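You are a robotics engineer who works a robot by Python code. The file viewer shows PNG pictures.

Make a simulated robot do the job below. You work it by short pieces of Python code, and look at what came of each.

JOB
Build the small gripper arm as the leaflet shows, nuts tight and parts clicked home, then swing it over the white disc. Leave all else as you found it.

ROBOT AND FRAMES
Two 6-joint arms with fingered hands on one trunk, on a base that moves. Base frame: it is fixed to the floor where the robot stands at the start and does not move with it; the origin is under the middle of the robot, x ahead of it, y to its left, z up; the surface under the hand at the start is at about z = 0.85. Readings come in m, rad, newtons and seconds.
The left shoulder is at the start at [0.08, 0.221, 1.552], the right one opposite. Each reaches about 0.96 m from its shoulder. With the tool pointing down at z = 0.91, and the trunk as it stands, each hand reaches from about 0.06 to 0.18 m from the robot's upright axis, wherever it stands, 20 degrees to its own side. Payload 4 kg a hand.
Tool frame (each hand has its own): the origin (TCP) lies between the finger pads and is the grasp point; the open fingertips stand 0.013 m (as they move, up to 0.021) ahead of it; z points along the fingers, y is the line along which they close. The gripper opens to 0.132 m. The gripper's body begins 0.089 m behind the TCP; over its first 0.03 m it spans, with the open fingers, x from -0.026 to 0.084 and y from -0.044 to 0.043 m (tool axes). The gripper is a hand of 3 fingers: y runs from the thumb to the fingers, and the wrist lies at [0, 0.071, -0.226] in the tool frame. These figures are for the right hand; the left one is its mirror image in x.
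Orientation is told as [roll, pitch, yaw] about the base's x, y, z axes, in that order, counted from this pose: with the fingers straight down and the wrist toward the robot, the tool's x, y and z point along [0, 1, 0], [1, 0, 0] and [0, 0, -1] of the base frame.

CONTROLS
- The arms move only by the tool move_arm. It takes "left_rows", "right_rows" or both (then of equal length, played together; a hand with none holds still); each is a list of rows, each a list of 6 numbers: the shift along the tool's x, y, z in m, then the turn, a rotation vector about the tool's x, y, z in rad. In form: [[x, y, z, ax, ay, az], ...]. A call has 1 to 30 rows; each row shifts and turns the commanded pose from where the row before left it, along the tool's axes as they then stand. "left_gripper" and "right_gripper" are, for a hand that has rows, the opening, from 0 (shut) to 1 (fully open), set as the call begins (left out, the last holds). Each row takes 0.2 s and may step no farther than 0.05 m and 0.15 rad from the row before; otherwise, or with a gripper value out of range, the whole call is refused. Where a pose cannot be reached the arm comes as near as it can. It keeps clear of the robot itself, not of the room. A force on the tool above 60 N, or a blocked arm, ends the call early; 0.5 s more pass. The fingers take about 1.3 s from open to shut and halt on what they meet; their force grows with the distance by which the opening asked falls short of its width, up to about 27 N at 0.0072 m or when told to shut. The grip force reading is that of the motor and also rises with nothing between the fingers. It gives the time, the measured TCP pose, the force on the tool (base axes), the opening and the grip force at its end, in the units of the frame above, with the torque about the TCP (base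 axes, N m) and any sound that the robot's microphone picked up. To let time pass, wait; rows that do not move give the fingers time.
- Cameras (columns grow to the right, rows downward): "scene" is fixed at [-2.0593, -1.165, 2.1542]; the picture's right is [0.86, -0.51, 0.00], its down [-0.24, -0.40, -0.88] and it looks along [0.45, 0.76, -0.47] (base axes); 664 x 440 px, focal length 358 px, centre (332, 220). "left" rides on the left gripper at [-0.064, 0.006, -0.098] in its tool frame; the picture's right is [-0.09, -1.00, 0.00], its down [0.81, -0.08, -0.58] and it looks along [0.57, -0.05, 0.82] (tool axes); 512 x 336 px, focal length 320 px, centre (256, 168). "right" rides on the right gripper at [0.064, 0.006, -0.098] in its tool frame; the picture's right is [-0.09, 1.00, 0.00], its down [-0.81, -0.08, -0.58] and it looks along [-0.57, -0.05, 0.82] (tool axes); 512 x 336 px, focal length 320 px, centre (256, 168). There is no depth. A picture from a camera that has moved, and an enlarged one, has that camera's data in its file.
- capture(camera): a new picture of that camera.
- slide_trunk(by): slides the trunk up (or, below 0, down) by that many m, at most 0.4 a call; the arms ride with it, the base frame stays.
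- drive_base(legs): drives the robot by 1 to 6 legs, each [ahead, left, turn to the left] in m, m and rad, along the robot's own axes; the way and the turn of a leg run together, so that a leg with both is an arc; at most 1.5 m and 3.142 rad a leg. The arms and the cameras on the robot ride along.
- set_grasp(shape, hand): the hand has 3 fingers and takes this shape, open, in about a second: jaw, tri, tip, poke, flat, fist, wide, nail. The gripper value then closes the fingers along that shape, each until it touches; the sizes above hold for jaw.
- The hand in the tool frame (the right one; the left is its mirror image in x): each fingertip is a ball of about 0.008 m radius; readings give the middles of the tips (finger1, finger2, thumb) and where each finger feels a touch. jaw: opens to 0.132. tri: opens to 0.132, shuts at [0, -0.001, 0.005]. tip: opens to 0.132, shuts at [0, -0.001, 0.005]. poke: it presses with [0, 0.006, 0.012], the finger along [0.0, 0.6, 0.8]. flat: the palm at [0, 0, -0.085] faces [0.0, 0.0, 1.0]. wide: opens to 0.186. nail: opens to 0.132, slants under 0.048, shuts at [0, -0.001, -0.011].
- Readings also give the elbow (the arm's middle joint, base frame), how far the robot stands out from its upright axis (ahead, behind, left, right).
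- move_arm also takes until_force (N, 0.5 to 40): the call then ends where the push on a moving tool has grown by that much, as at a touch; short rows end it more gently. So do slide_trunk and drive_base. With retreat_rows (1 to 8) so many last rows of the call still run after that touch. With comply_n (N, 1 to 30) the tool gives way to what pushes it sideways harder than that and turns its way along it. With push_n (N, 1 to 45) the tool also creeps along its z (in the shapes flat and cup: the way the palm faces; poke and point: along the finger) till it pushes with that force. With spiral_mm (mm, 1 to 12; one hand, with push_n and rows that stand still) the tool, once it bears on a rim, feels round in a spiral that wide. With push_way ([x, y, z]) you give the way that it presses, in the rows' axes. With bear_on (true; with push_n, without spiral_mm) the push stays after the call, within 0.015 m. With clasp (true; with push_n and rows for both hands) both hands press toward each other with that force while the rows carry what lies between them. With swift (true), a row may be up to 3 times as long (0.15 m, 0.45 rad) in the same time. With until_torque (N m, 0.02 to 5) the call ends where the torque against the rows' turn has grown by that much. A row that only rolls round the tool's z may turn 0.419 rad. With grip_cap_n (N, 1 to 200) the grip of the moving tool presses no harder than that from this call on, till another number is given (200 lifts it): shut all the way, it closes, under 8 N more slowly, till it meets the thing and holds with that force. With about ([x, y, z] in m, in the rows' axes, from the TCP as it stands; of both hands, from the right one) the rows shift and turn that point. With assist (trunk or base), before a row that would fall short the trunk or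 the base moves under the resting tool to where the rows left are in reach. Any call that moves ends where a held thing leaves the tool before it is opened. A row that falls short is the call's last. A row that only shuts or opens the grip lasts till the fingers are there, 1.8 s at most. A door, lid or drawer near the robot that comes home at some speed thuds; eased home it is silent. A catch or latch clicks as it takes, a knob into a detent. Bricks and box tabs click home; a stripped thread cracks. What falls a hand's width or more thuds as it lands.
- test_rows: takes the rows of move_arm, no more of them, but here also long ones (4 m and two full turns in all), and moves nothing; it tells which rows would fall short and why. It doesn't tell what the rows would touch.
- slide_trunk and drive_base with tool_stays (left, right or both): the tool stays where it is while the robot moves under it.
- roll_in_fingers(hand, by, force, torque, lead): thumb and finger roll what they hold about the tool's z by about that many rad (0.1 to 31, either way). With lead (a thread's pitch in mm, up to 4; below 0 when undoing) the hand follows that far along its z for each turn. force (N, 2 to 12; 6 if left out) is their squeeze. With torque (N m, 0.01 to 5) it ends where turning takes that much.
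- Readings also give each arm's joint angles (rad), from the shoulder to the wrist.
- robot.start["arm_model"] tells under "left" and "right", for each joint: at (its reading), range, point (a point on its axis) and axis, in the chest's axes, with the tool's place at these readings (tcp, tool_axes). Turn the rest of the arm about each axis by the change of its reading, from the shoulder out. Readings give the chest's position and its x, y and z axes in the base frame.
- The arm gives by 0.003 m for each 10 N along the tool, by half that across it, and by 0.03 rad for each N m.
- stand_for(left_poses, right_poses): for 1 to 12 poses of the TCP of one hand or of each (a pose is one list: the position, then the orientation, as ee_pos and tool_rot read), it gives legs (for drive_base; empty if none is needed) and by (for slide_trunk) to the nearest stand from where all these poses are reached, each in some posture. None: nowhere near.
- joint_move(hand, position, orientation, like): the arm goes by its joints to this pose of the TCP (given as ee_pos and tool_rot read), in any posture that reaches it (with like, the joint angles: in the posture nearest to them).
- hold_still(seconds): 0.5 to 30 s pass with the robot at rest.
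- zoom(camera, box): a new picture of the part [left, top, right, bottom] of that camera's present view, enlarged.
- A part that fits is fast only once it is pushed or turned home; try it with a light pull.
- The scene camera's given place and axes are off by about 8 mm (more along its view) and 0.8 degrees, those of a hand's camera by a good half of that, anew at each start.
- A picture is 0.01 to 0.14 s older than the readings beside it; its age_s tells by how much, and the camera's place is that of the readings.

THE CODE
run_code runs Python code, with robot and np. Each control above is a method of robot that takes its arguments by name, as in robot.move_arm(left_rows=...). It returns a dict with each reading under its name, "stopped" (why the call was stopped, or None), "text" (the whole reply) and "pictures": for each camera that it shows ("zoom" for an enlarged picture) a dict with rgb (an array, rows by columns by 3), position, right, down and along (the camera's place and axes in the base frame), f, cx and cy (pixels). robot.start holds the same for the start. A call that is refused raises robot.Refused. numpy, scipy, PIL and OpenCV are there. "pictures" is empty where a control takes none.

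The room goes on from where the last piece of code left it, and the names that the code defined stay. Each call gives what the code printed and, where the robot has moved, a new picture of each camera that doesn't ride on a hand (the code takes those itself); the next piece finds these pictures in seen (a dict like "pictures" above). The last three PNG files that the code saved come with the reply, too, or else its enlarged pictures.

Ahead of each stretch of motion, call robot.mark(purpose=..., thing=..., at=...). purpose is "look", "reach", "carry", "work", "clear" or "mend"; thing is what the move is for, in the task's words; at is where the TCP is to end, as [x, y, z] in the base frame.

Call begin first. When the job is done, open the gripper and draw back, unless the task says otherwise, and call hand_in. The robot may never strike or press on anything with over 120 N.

Request:
begin()

```text
The code runs in /workdir/runs/start0.
clock: 0.0
left_ee_pos: [0.7284, 0.2209, 1.0512]
left_tool_rot: [-0.002, -0.499, -0.001]
left_ft_force: [-0.2, -1.5, 0.4]
left_moment: [-0.01, 0.01, 0.0]
left_width: 0.132
left_finger_force: 0.1
left_shape: jaw
left_fingertips: [[-0.0115, 0.0741, 0.0052], [0.0117, 0.0746, 0.0052], [0.0005, -0.0745, 0.0037]]
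left_joint angles: [0.0, 0.637, 0.0, 1.082, 0.0, -1.915, 0.0]
left_elbow: [0.3334, 0.2226, 1.2704]
right_ee_pos: [0.6758, -0.1374, 1.0485]
right_tool_rot: [0.001, 0.002, -0.001]
right_ft_force: [0.2, -0.1, 0.7]
right_moment: [-0.01, 0.0, 0.0]
right_width: 0.1319
right_finger_force: 0.0
right_shape: jaw
right_fingertips: [[0.0122, 0.0739, 0.005], [-0.0115, 0.0743, 0.005], [0.0005, -0.0755, 0.0039]]
right_joint angles: [-0.126, 1.051, 0.0, 0.272, 0.089, -2.014, 0.134]
right_elbow: [0.4207, -0.1769, 1.4]
trunk travel left (down, up): [-0.805, 0.035]
robot x, y, heading: [0.0024, -0.0019, 0.003]
stands out: [0.807, 0.29, 0.293, 0.3]
chest position: [0.0066, 0.0002, 1.552]
chest axes: [[1.0, 0.0, -0.004], [0.0, 1.0, -0.0003], [0.004, 0.0003, 1.0]]
at 0 s; pictures: scene
```

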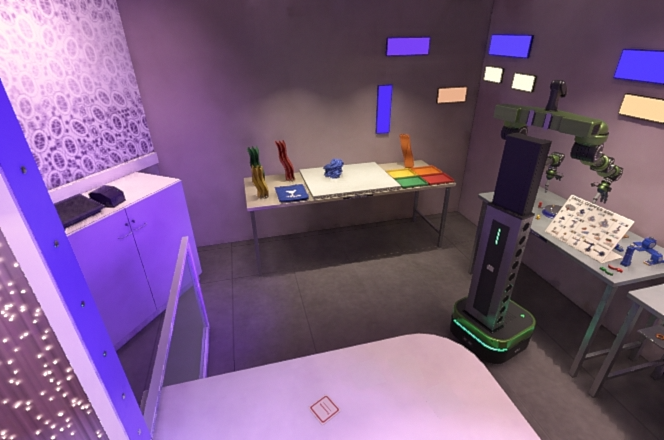

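```python
from PIL import Image
import os
print(os.getcwd())
print(robot.start.keys())
print(robot.start.get('arm_model'))
def save(p,name,scale=1):
    im=Image.fromarray(p['rgb'])
    if scale!=1: im=im.resize((int(im.width*scale),int(im.height*scale)),Image.LANCZOS)
    im.save(name)
z=robot.zoom(camera='scene',box=[520,170,664,290])
save(z['pictures']['zoom'],'z0.png')
l=robot.capture(camera='left'); r=robot.capture(camera='right')
print(l['text'])
save(l['pictures']['left'],'l0.png',2); save(r['pictures']['right'],'r0.png',2)
print({k:v for k,v in l['pictures']['left'].items() if k!='rgb'})
print({k:v for k,v in r['pictures']['right'].items() if k!='rgb'})
```

```text
/workdir/runs/start0
dict_keys(['stopped', 'text', 'clock', 'left_ee_pos', 'left_tool_rot', 'left_ft_force', 'left_moment', 'left_width', 'left_finger_force', 'left_shape', 'left_fingertips', 'left_joint angles', 'left_elbow', 'right_ee_pos', 'right_tool_rot', 'right_ft_force', 'right_moment', 'right_width', 'right_finger_force', 'right_shape', 'right_fingertips', 'right_joint angles', 'right_elbow', 'trunk travel left (down, up)', 'robot x, y, heading', 'stands out', 'chest position', 'chest axes', 'pictures', 'arm_model'])
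{'left': {'at': [0.0, 0.63722, 0.0, 1.08228, 0.0, -1.91463, 0.0], 'range': [[-1.8675, 1.8675], [-1.15192, 2.16421], [0.0, 0.0], [0.03491, 2.56563], [-2.86234, 2.86234], [-2.00713, 2.00713], [-3.00197, 3.00197]], 'point': [[0.0735, 0.2204, 0.1041], [0.0739, 0.2204, 0.0005], [0.1412, 0.2205, -0.0897], [0.3286, 0.2205, -0.2773], [0.4425, 0.2205, -0.2982], [0.6724, 0.2205, -0.2629], [0.6591, 0.2205, -0.3316]], 'axis': [[-0.004, -0.0003, 1.0], [0.0, -1.0, -0.0003], [0.0, 0.0, 0.0], [0.0, -1.0, -0.0003], [-0.9884, 0.0, -0.152], [0.0, -1.0, -0.0003], [0.1902, -0.0003, 0.9817]], 'slides': [False, False, False, False, False, False, False], 'tcp': [0.7201, 0.2206, -0.4944], 'tool_axes': [[0.0, 1.0, 0.0003], [0.8743, -0.0001, 0.4854], [0.4854, 0.0003, -0.8743]]}, 'right': {'at': [-0.12514, 1.05139, 0.0, 0.27157, 0.08866, -2.01359, 0.13439], 'range': [[-1.8675, 1.8675], [-1.15192, 2.16421], [0.0, 0.0], [0.03491, 2.56563], [-2.86234, 2.86234], [-2.00713, 2.00713], [-3.00197, 3.00197]], 'point': [[0.0735, -0.2212, 0.104], [0.0739, -0.2212, 0.0004], [0.171, -0.209, -0.0551], [0.4162, -0.1782, -0.1514], [0.5124, -0.1661, -0.2147], [0.7364, -0.1379, -0.2708], [0.6917, -0.1379, -0.3247]], 'axis': [[0.004, 0.0003, -1.0], [0.1249, -0.9922, 0.0002], [0.0, 0.0, 0.0], [0.1249, -0.9922, 0.0002], [0.9628, 0.1211, -0.2415], [0.1032, -0.991, -0.0856], [-0.6382, 0.0001, -0.7699]], 'slides': [False, False, False, False, False, False, False], 'tcp': [0.667, -0.1379, -0.4969], 'tool_axes': [[0.0, 1.0, 0.0001], [1.0, 0.0, 0.006], [0.006, 0.0001, -1.0]]}}
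taken
{'position': array([0.6867, 0.1585, 1.1411]), 'right': array([-0.8748, -0.0928, -0.4755]), 'down': array([-0.3417,  0.8139,  0.4699]), 'along': array([ 0.3434,  0.5735, -0.7437]), 'f': 319.7, 'cx': 256.0, 'cy': 168.0, 'age_s': 0.093}
{'position': array([ 0.6819, -0.074 ,  1.1476]), 'right': array([ 0.9957, -0.093 , -0.0039]), 'down': array([-0.0739, -0.8148,  0.5751]), 'along': array([-0.0566, -0.5723, -0.8181]), 'f': 319.7, 'cx': 256.0, 'cy': 168.0, 'age_s': 0.101}
at 0 s; pictures: z0.png, l0.png, r0.png
```

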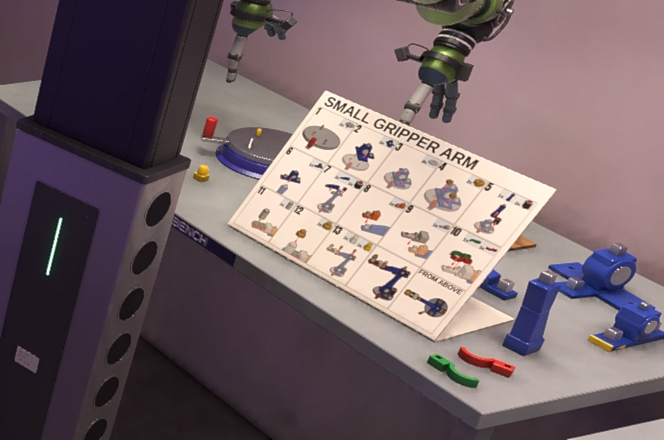

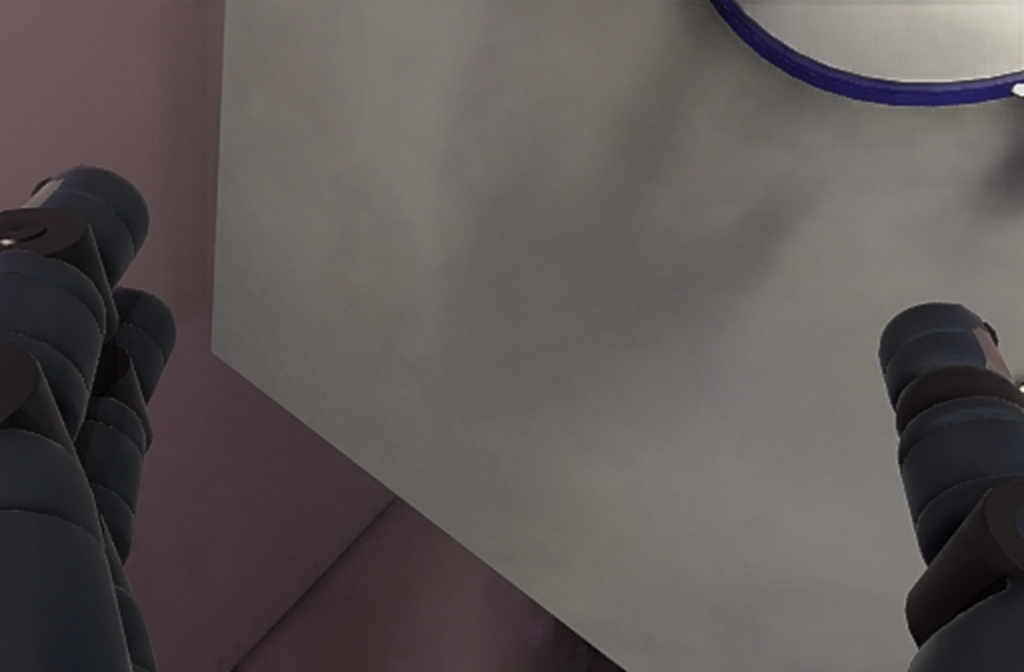

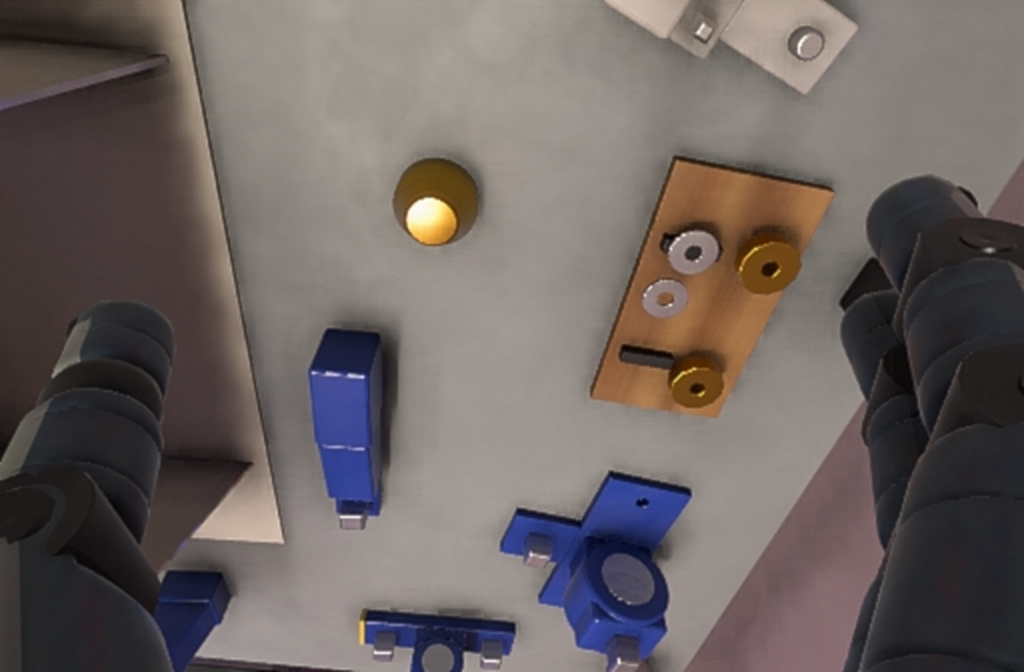

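```python
z=robot.zoom(camera='scene',box=[565,185,645,250])
print(z['pictures']['zoom']['rgb'].shape,{k:v for k,v in z['pictures']['zoom'].items() if k!='rgb'})
save(z['pictures']['zoom'],'z1.png',2)
z=robot.zoom(camera='scene',box=[525,180,600,230])
save(z['pictures']['zoom'],'z2.png',1.5)
z=robot.zoom(camera='scene',box=[594,215,664,280])
save(z['pictures']['zoom'],'z3.png',1.5)
```

```text
(440, 664, 3) {'position': array([-2.0593, -1.165 ,  2.1542]), 'right': array([ 0.8624, -0.5062,  0.    ]), 'down': array([-0.2374, -0.4045, -0.8832]), 'along': array([ 0.4471,  0.7616, -0.469 ]), 'f': 2420.0, 'cx': -1516.0, 'cy': 236.9, 'age_s': 0.101}
at 0 s; pictures: z1.png, z2.png, z3.png
```

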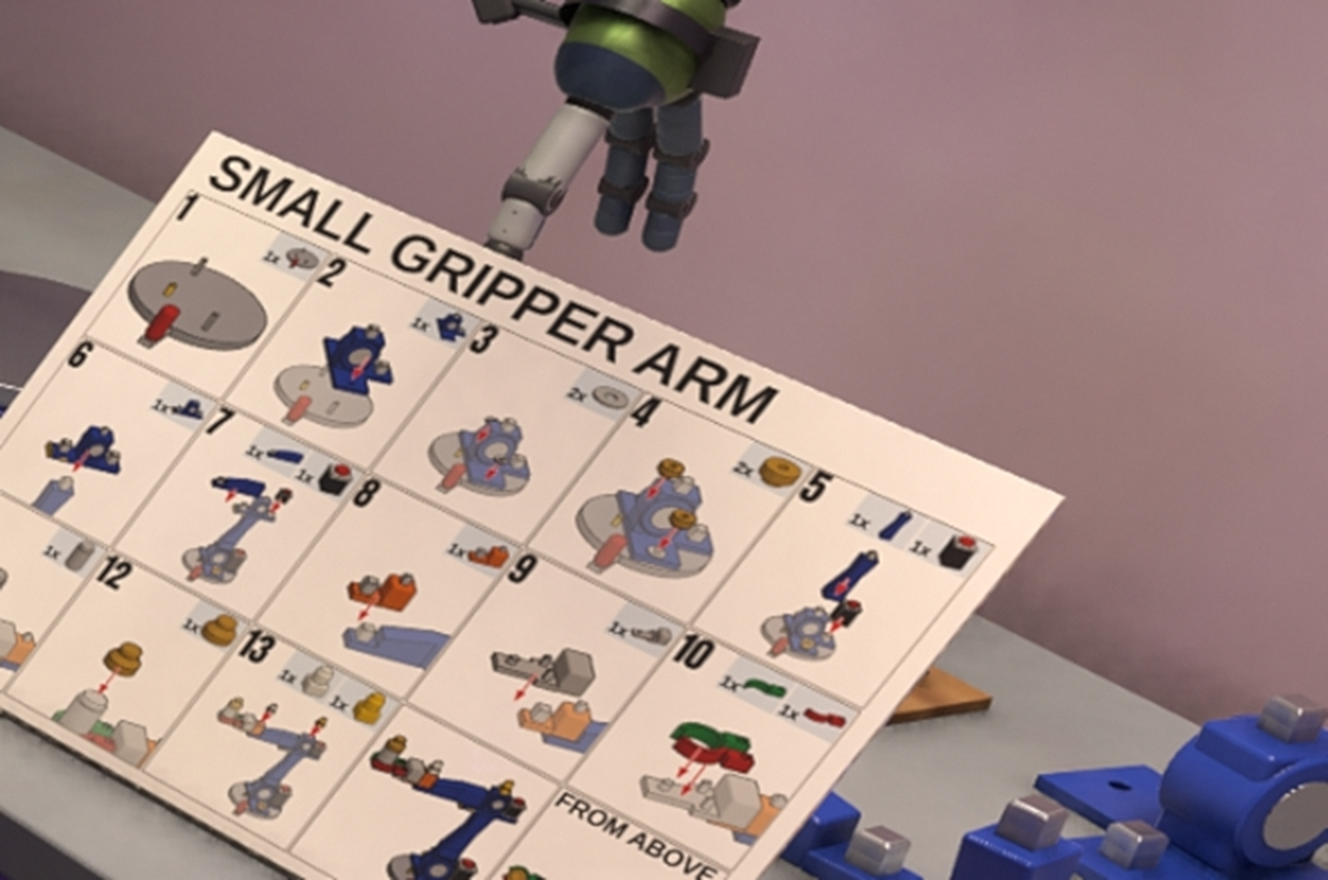

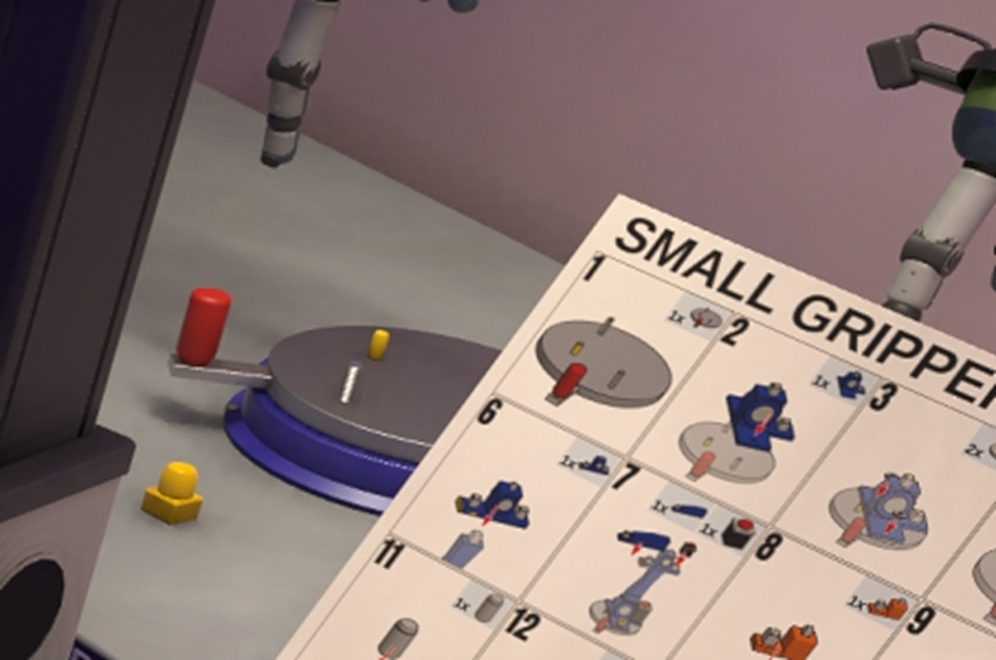

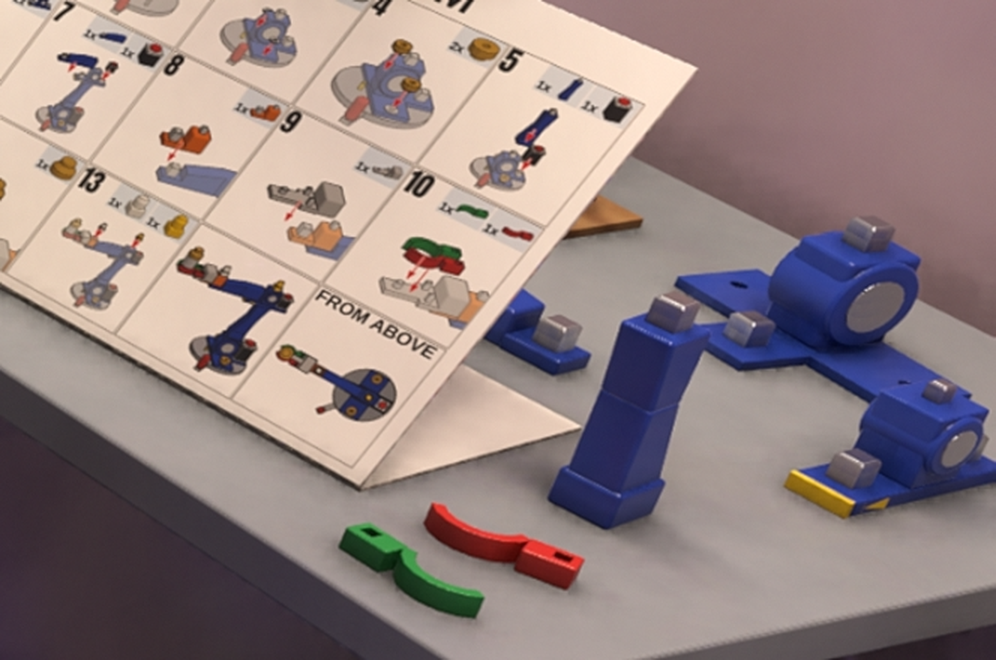

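```python
def zz(cam,box,name,scale=1):
    z=robot.zoom(camera=cam,box=box)['pictures']['zoom']
    save(z,name,scale); return z
zz('scene',[566,192,606,218.5],'a.png',2)
zz('scene',[596,200,641,230],'b.png',2)
zz('scene',[564,208,604,234.5],'c.png',2)
```

```text
at 0 s; pictures: a.png, b.png, c.png
```

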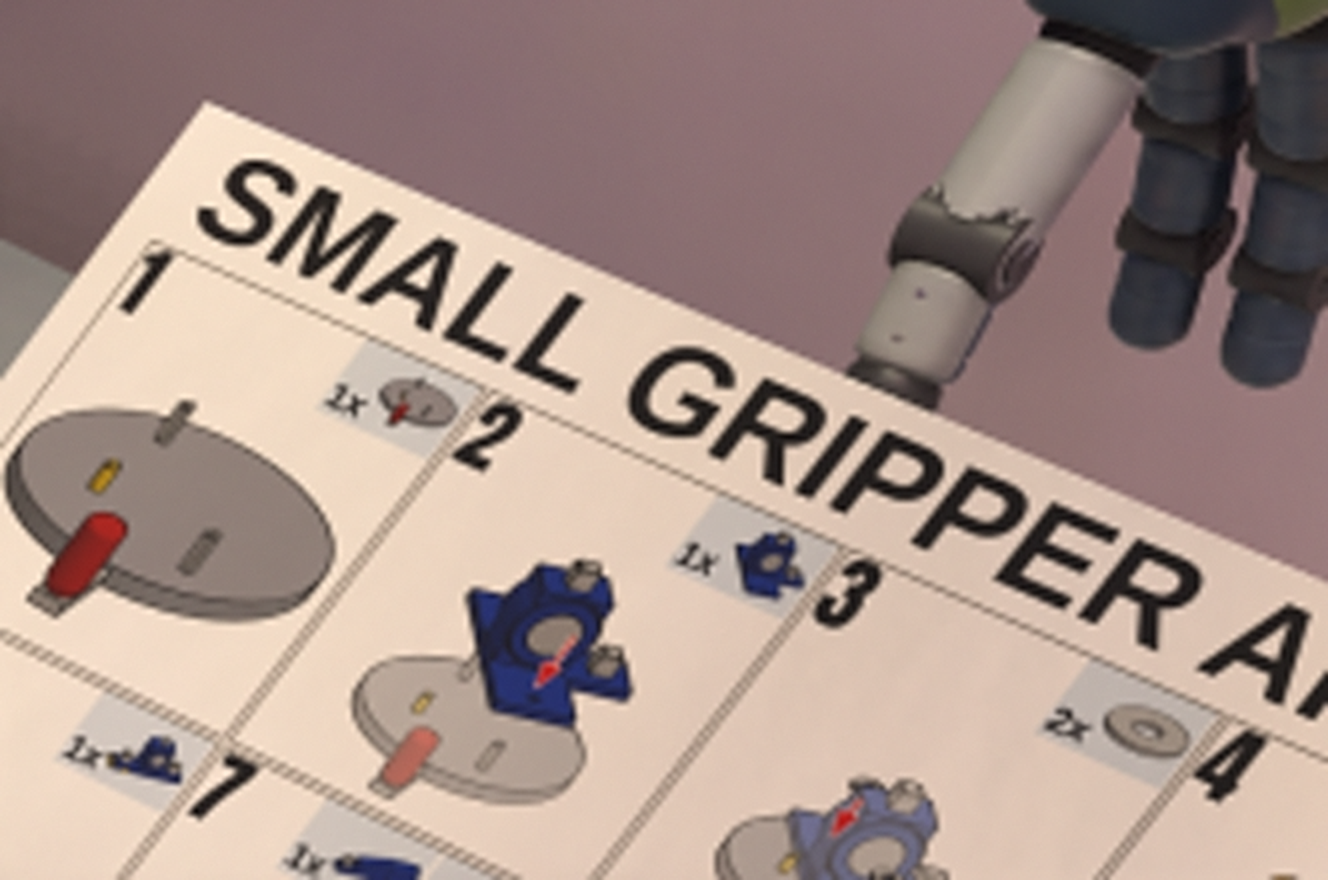

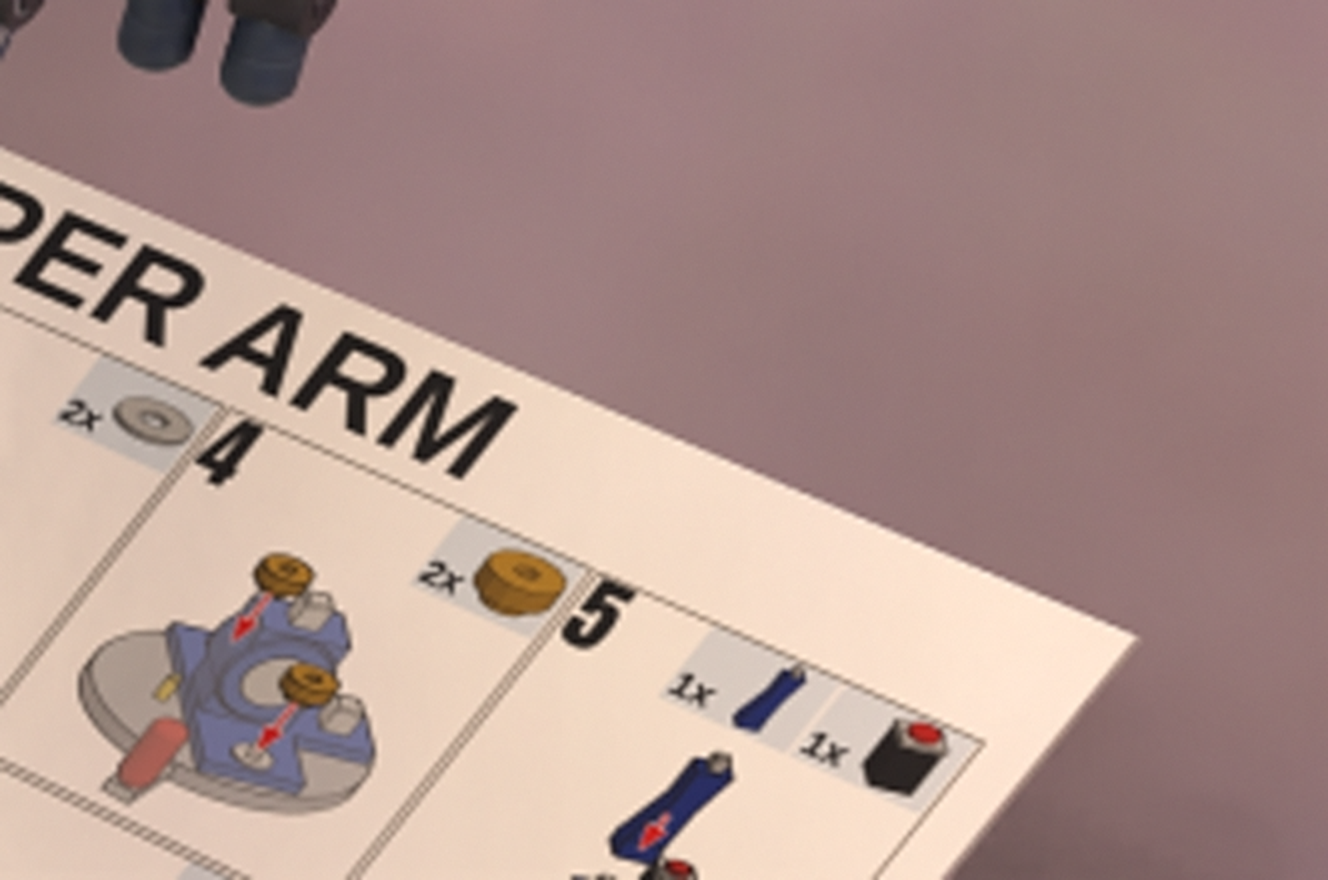

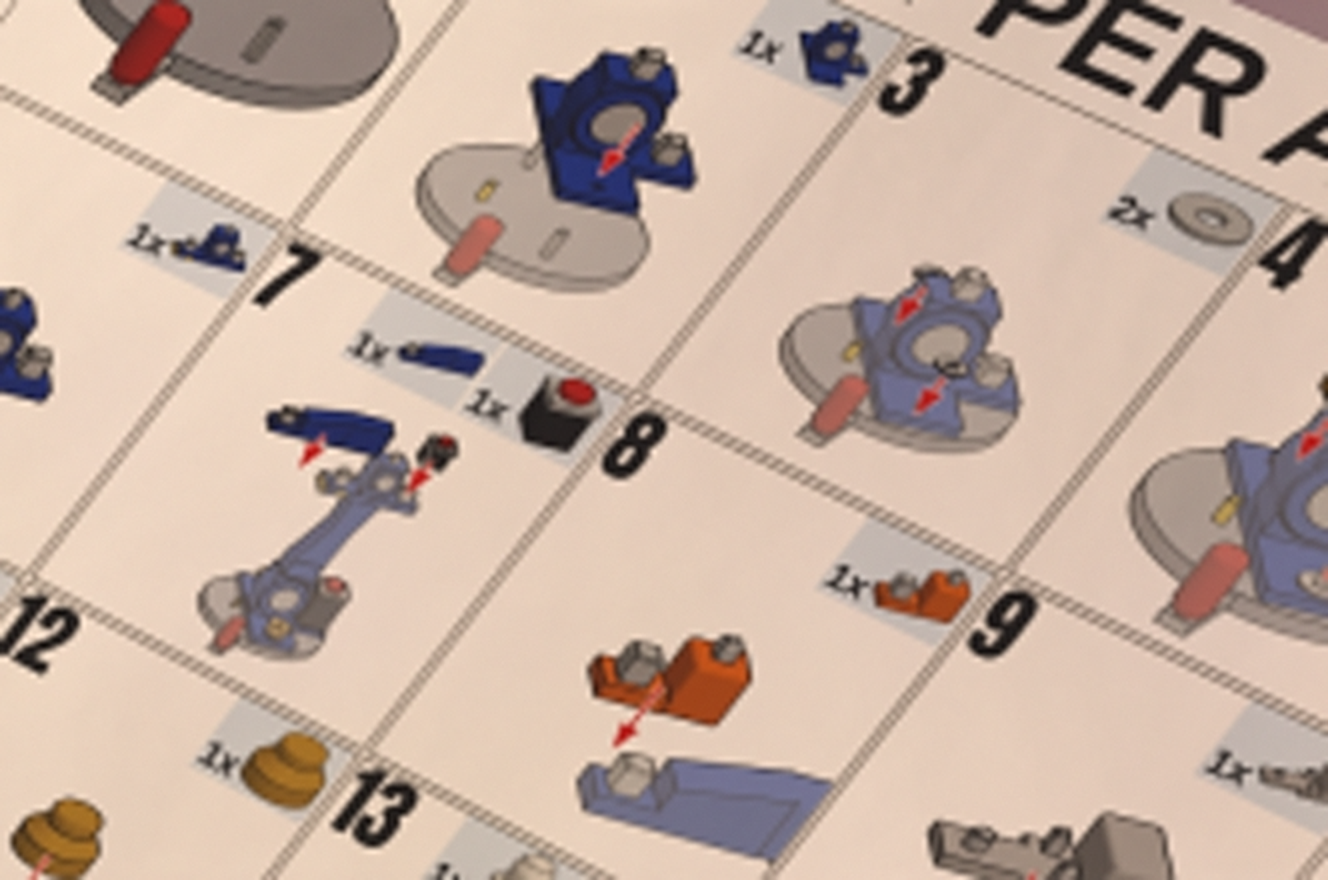

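```python
zz('scene',[590,214,630,240.5],'a.png',2)
zz('scene',[566,220,606,246.5],'b.png',2)
zz('scene',[590,232,630,258.5],'c.png',2)
```

```text
at 0 s; pictures: a.png, b.png, c.png
```

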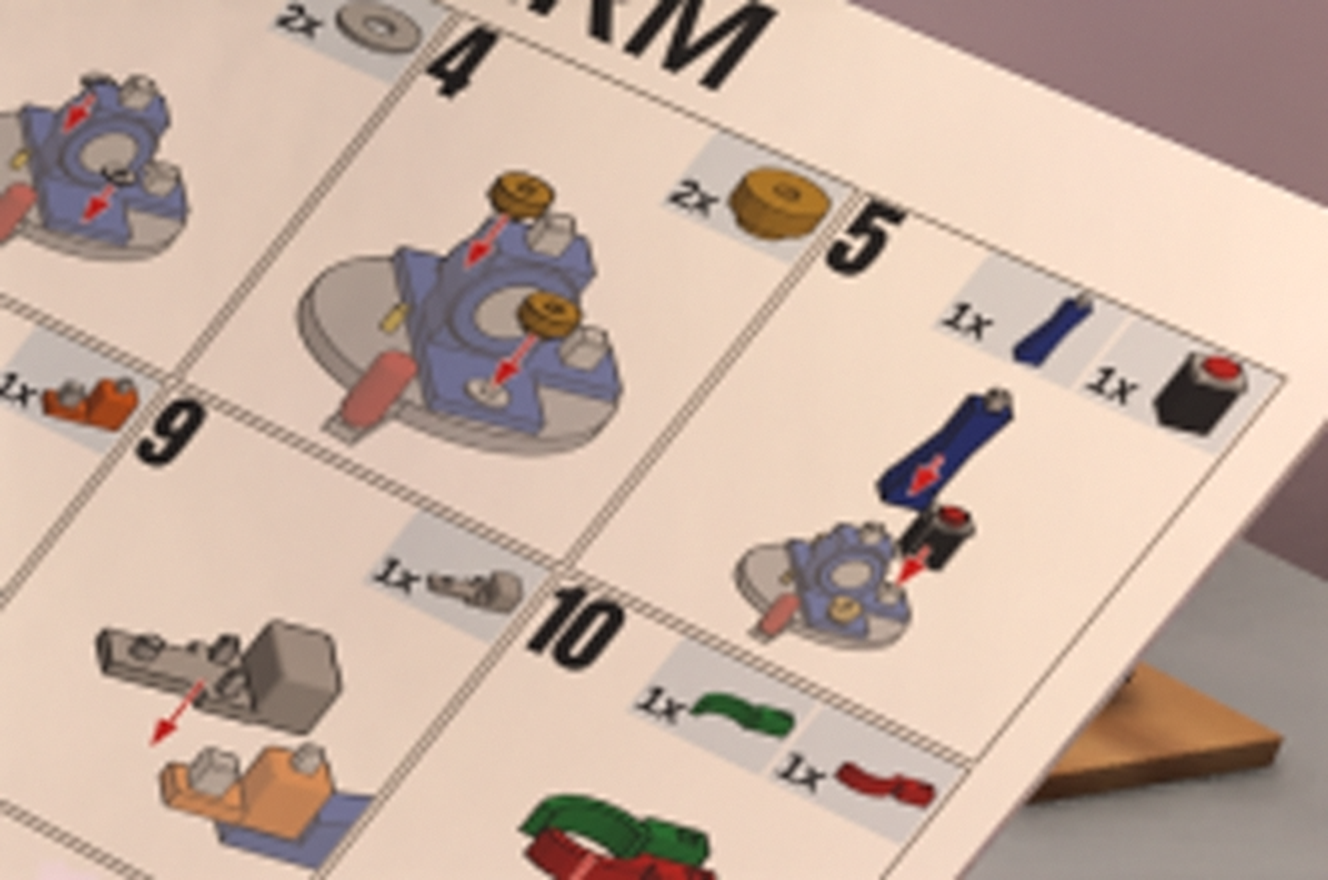

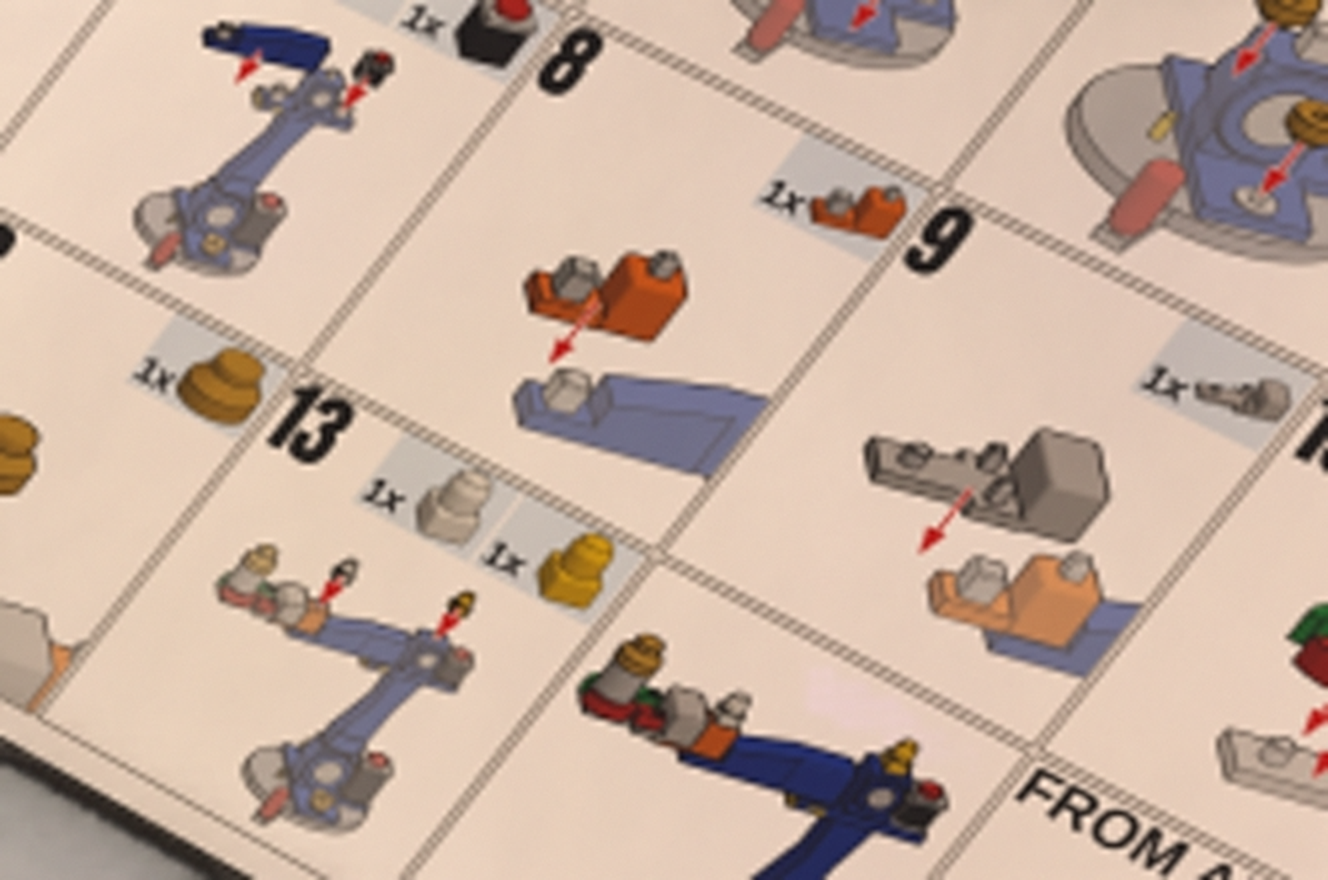

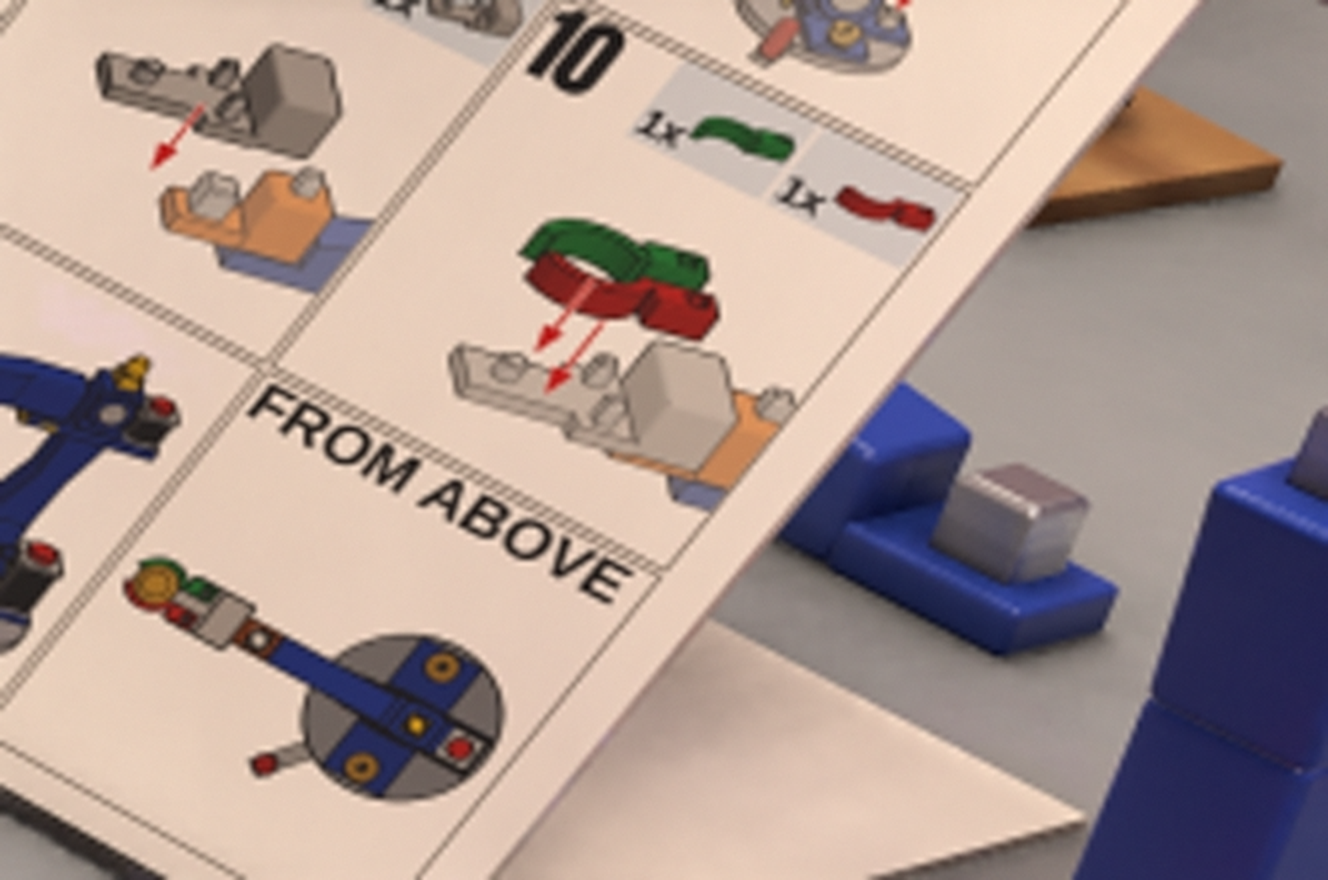

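```python
import cv2
def ray(p,u,v):
    d=np.array(p['along'])+np.array(p['right'])*(u-p['cx'])/p['f']+np.array(p['down'])*(v-p['cy'])/p['f']
    return np.array(p['position']),d/np.linalg.norm(d)
def onz(p,u,v,z):
    o,d=ray(p,u,v); return o+d*(z-o[2])/d[2]
def proj(p,X):
    X=np.array(X,float)-np.array(p['position'])
    zc=X@np.array(p['along'])
    return np.stack([p['cx']+p['f']*(X@np.array(p['right']))/zc,p['cy']+p['f']*(X@np.array(p['down']))/zc],-1)
acc=None
for i in range(6):
    z=robot.zoom(camera='scene',box=[554,192,664,265])['pictures']['zoom']
    acc=z['rgb'].astype(float) if acc is None else acc+z['rgb']
acc/=6
print(z['f'],z['cx'],z['cy'])
Image.fromarray(acc.astype(np.uint8)).resize((1328,880),Image.LANCZOS).save('a.png')
ZL=dict(z); ZL['rgb']=acc.astype(np.uint8)
```

```text
2154.8 -1337.1 168.8
at 0 s; pictures: a.png
```

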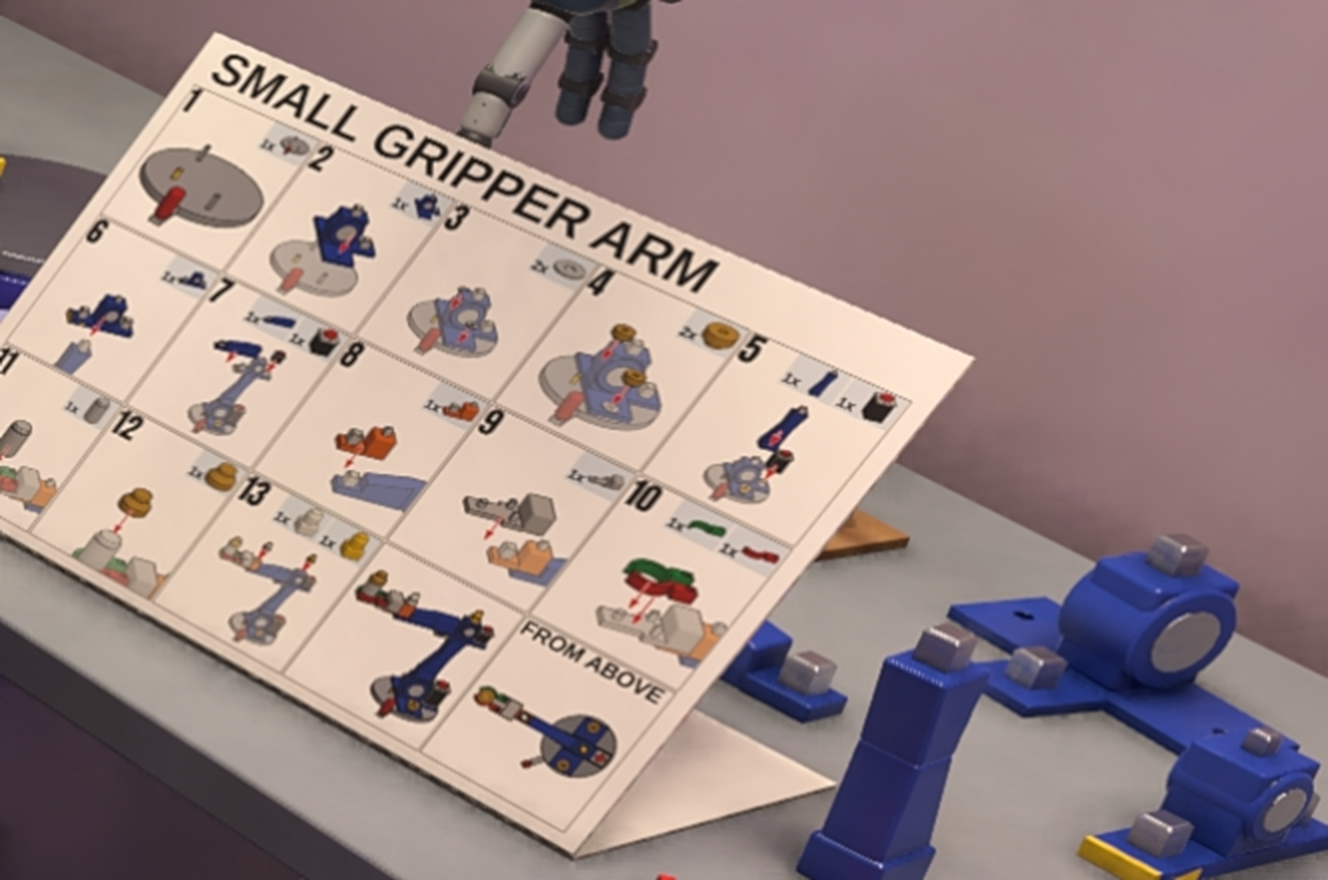

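```python
acc=None
for i in range(6):
    z=robot.zoom(camera='scene',box=[536,192,646,265])['pictures']['zoom']
    acc=z['rgb'].astype(float) if acc is None else acc+z['rgb']
acc/=6
ZL2=dict(z); ZL2['rgb']=acc.astype(np.uint8)
off=z['cx']-ZL['cx']; print(off, z['cy']-ZL['cy'])
Image.fromarray(acc.astype(np.uint8)).resize((1328,880),Image.LANCZOS).save('a.png')
src=np.array([[215,33],[975,358],[574,857]],float)/2+[off,0]
# lower-left corner from the first zoom (228,225 in the 520..664 box)
z0c=np.array([520+228*144/664, 170-(440/664*144-120)/2*-1*0+225*144/664])
print(src)
```

```text
108.0 0.0
[[215.5  16.5]
 [595.5 179. ]
 [395.  428.5]]
at 0 s; pictures: a.png
```

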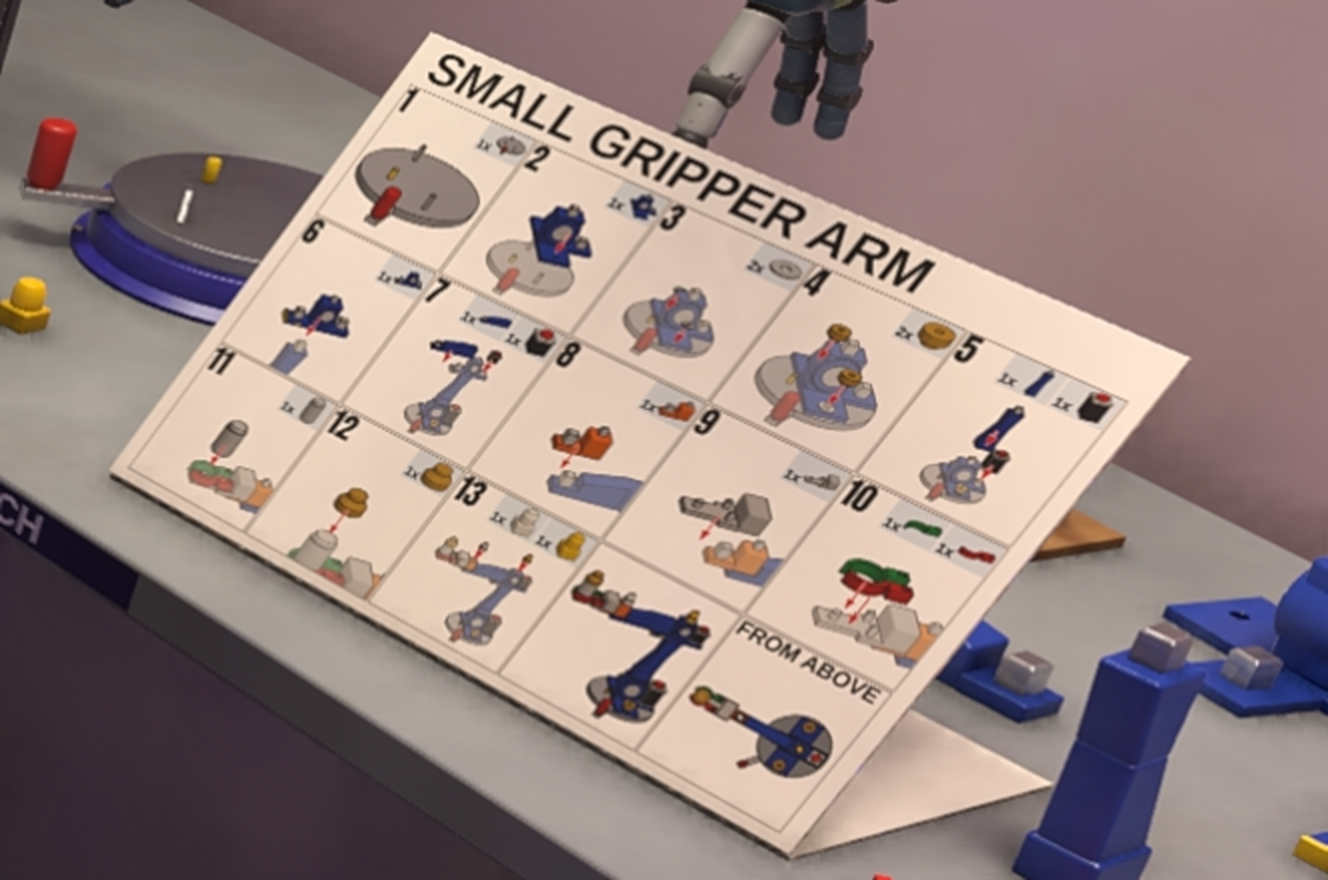

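```python
src=np.array([[431,33],[1191,358],[790,857],[110,473]],np.float32)/2
W,H=2400,1600
dst=np.array([[0,0],[W,0],[W,H],[0,H]],np.float32)
M=cv2.getPerspectiveTransform(src,dst)
R=cv2.warpPerspective(ZL2['rgb'],M,(W,H),flags=cv2.INTER_LANCZOS4)
Image.fromarray(R[150:1150,0:1500]).save('a.png')
Image.fromarray(R[150:1150,900:2400]).save('b.png')
Image.fromarray(R[1050:1600,:]).resize((1920,440)).save('c.png')
for q in [(790,857),(110,473),(1050,785)]:
    print(onz(ZL2,q[0]/2,q[1]/2,0.85))
```

```text
[ 0.36234814 -0.41409013  0.85      ]
[0.44426538 0.00920055 0.85      ]
[ 0.55632654 -0.44964555  0.85      ]
at 0 s; pictures: a.png, b.png, c.png
```

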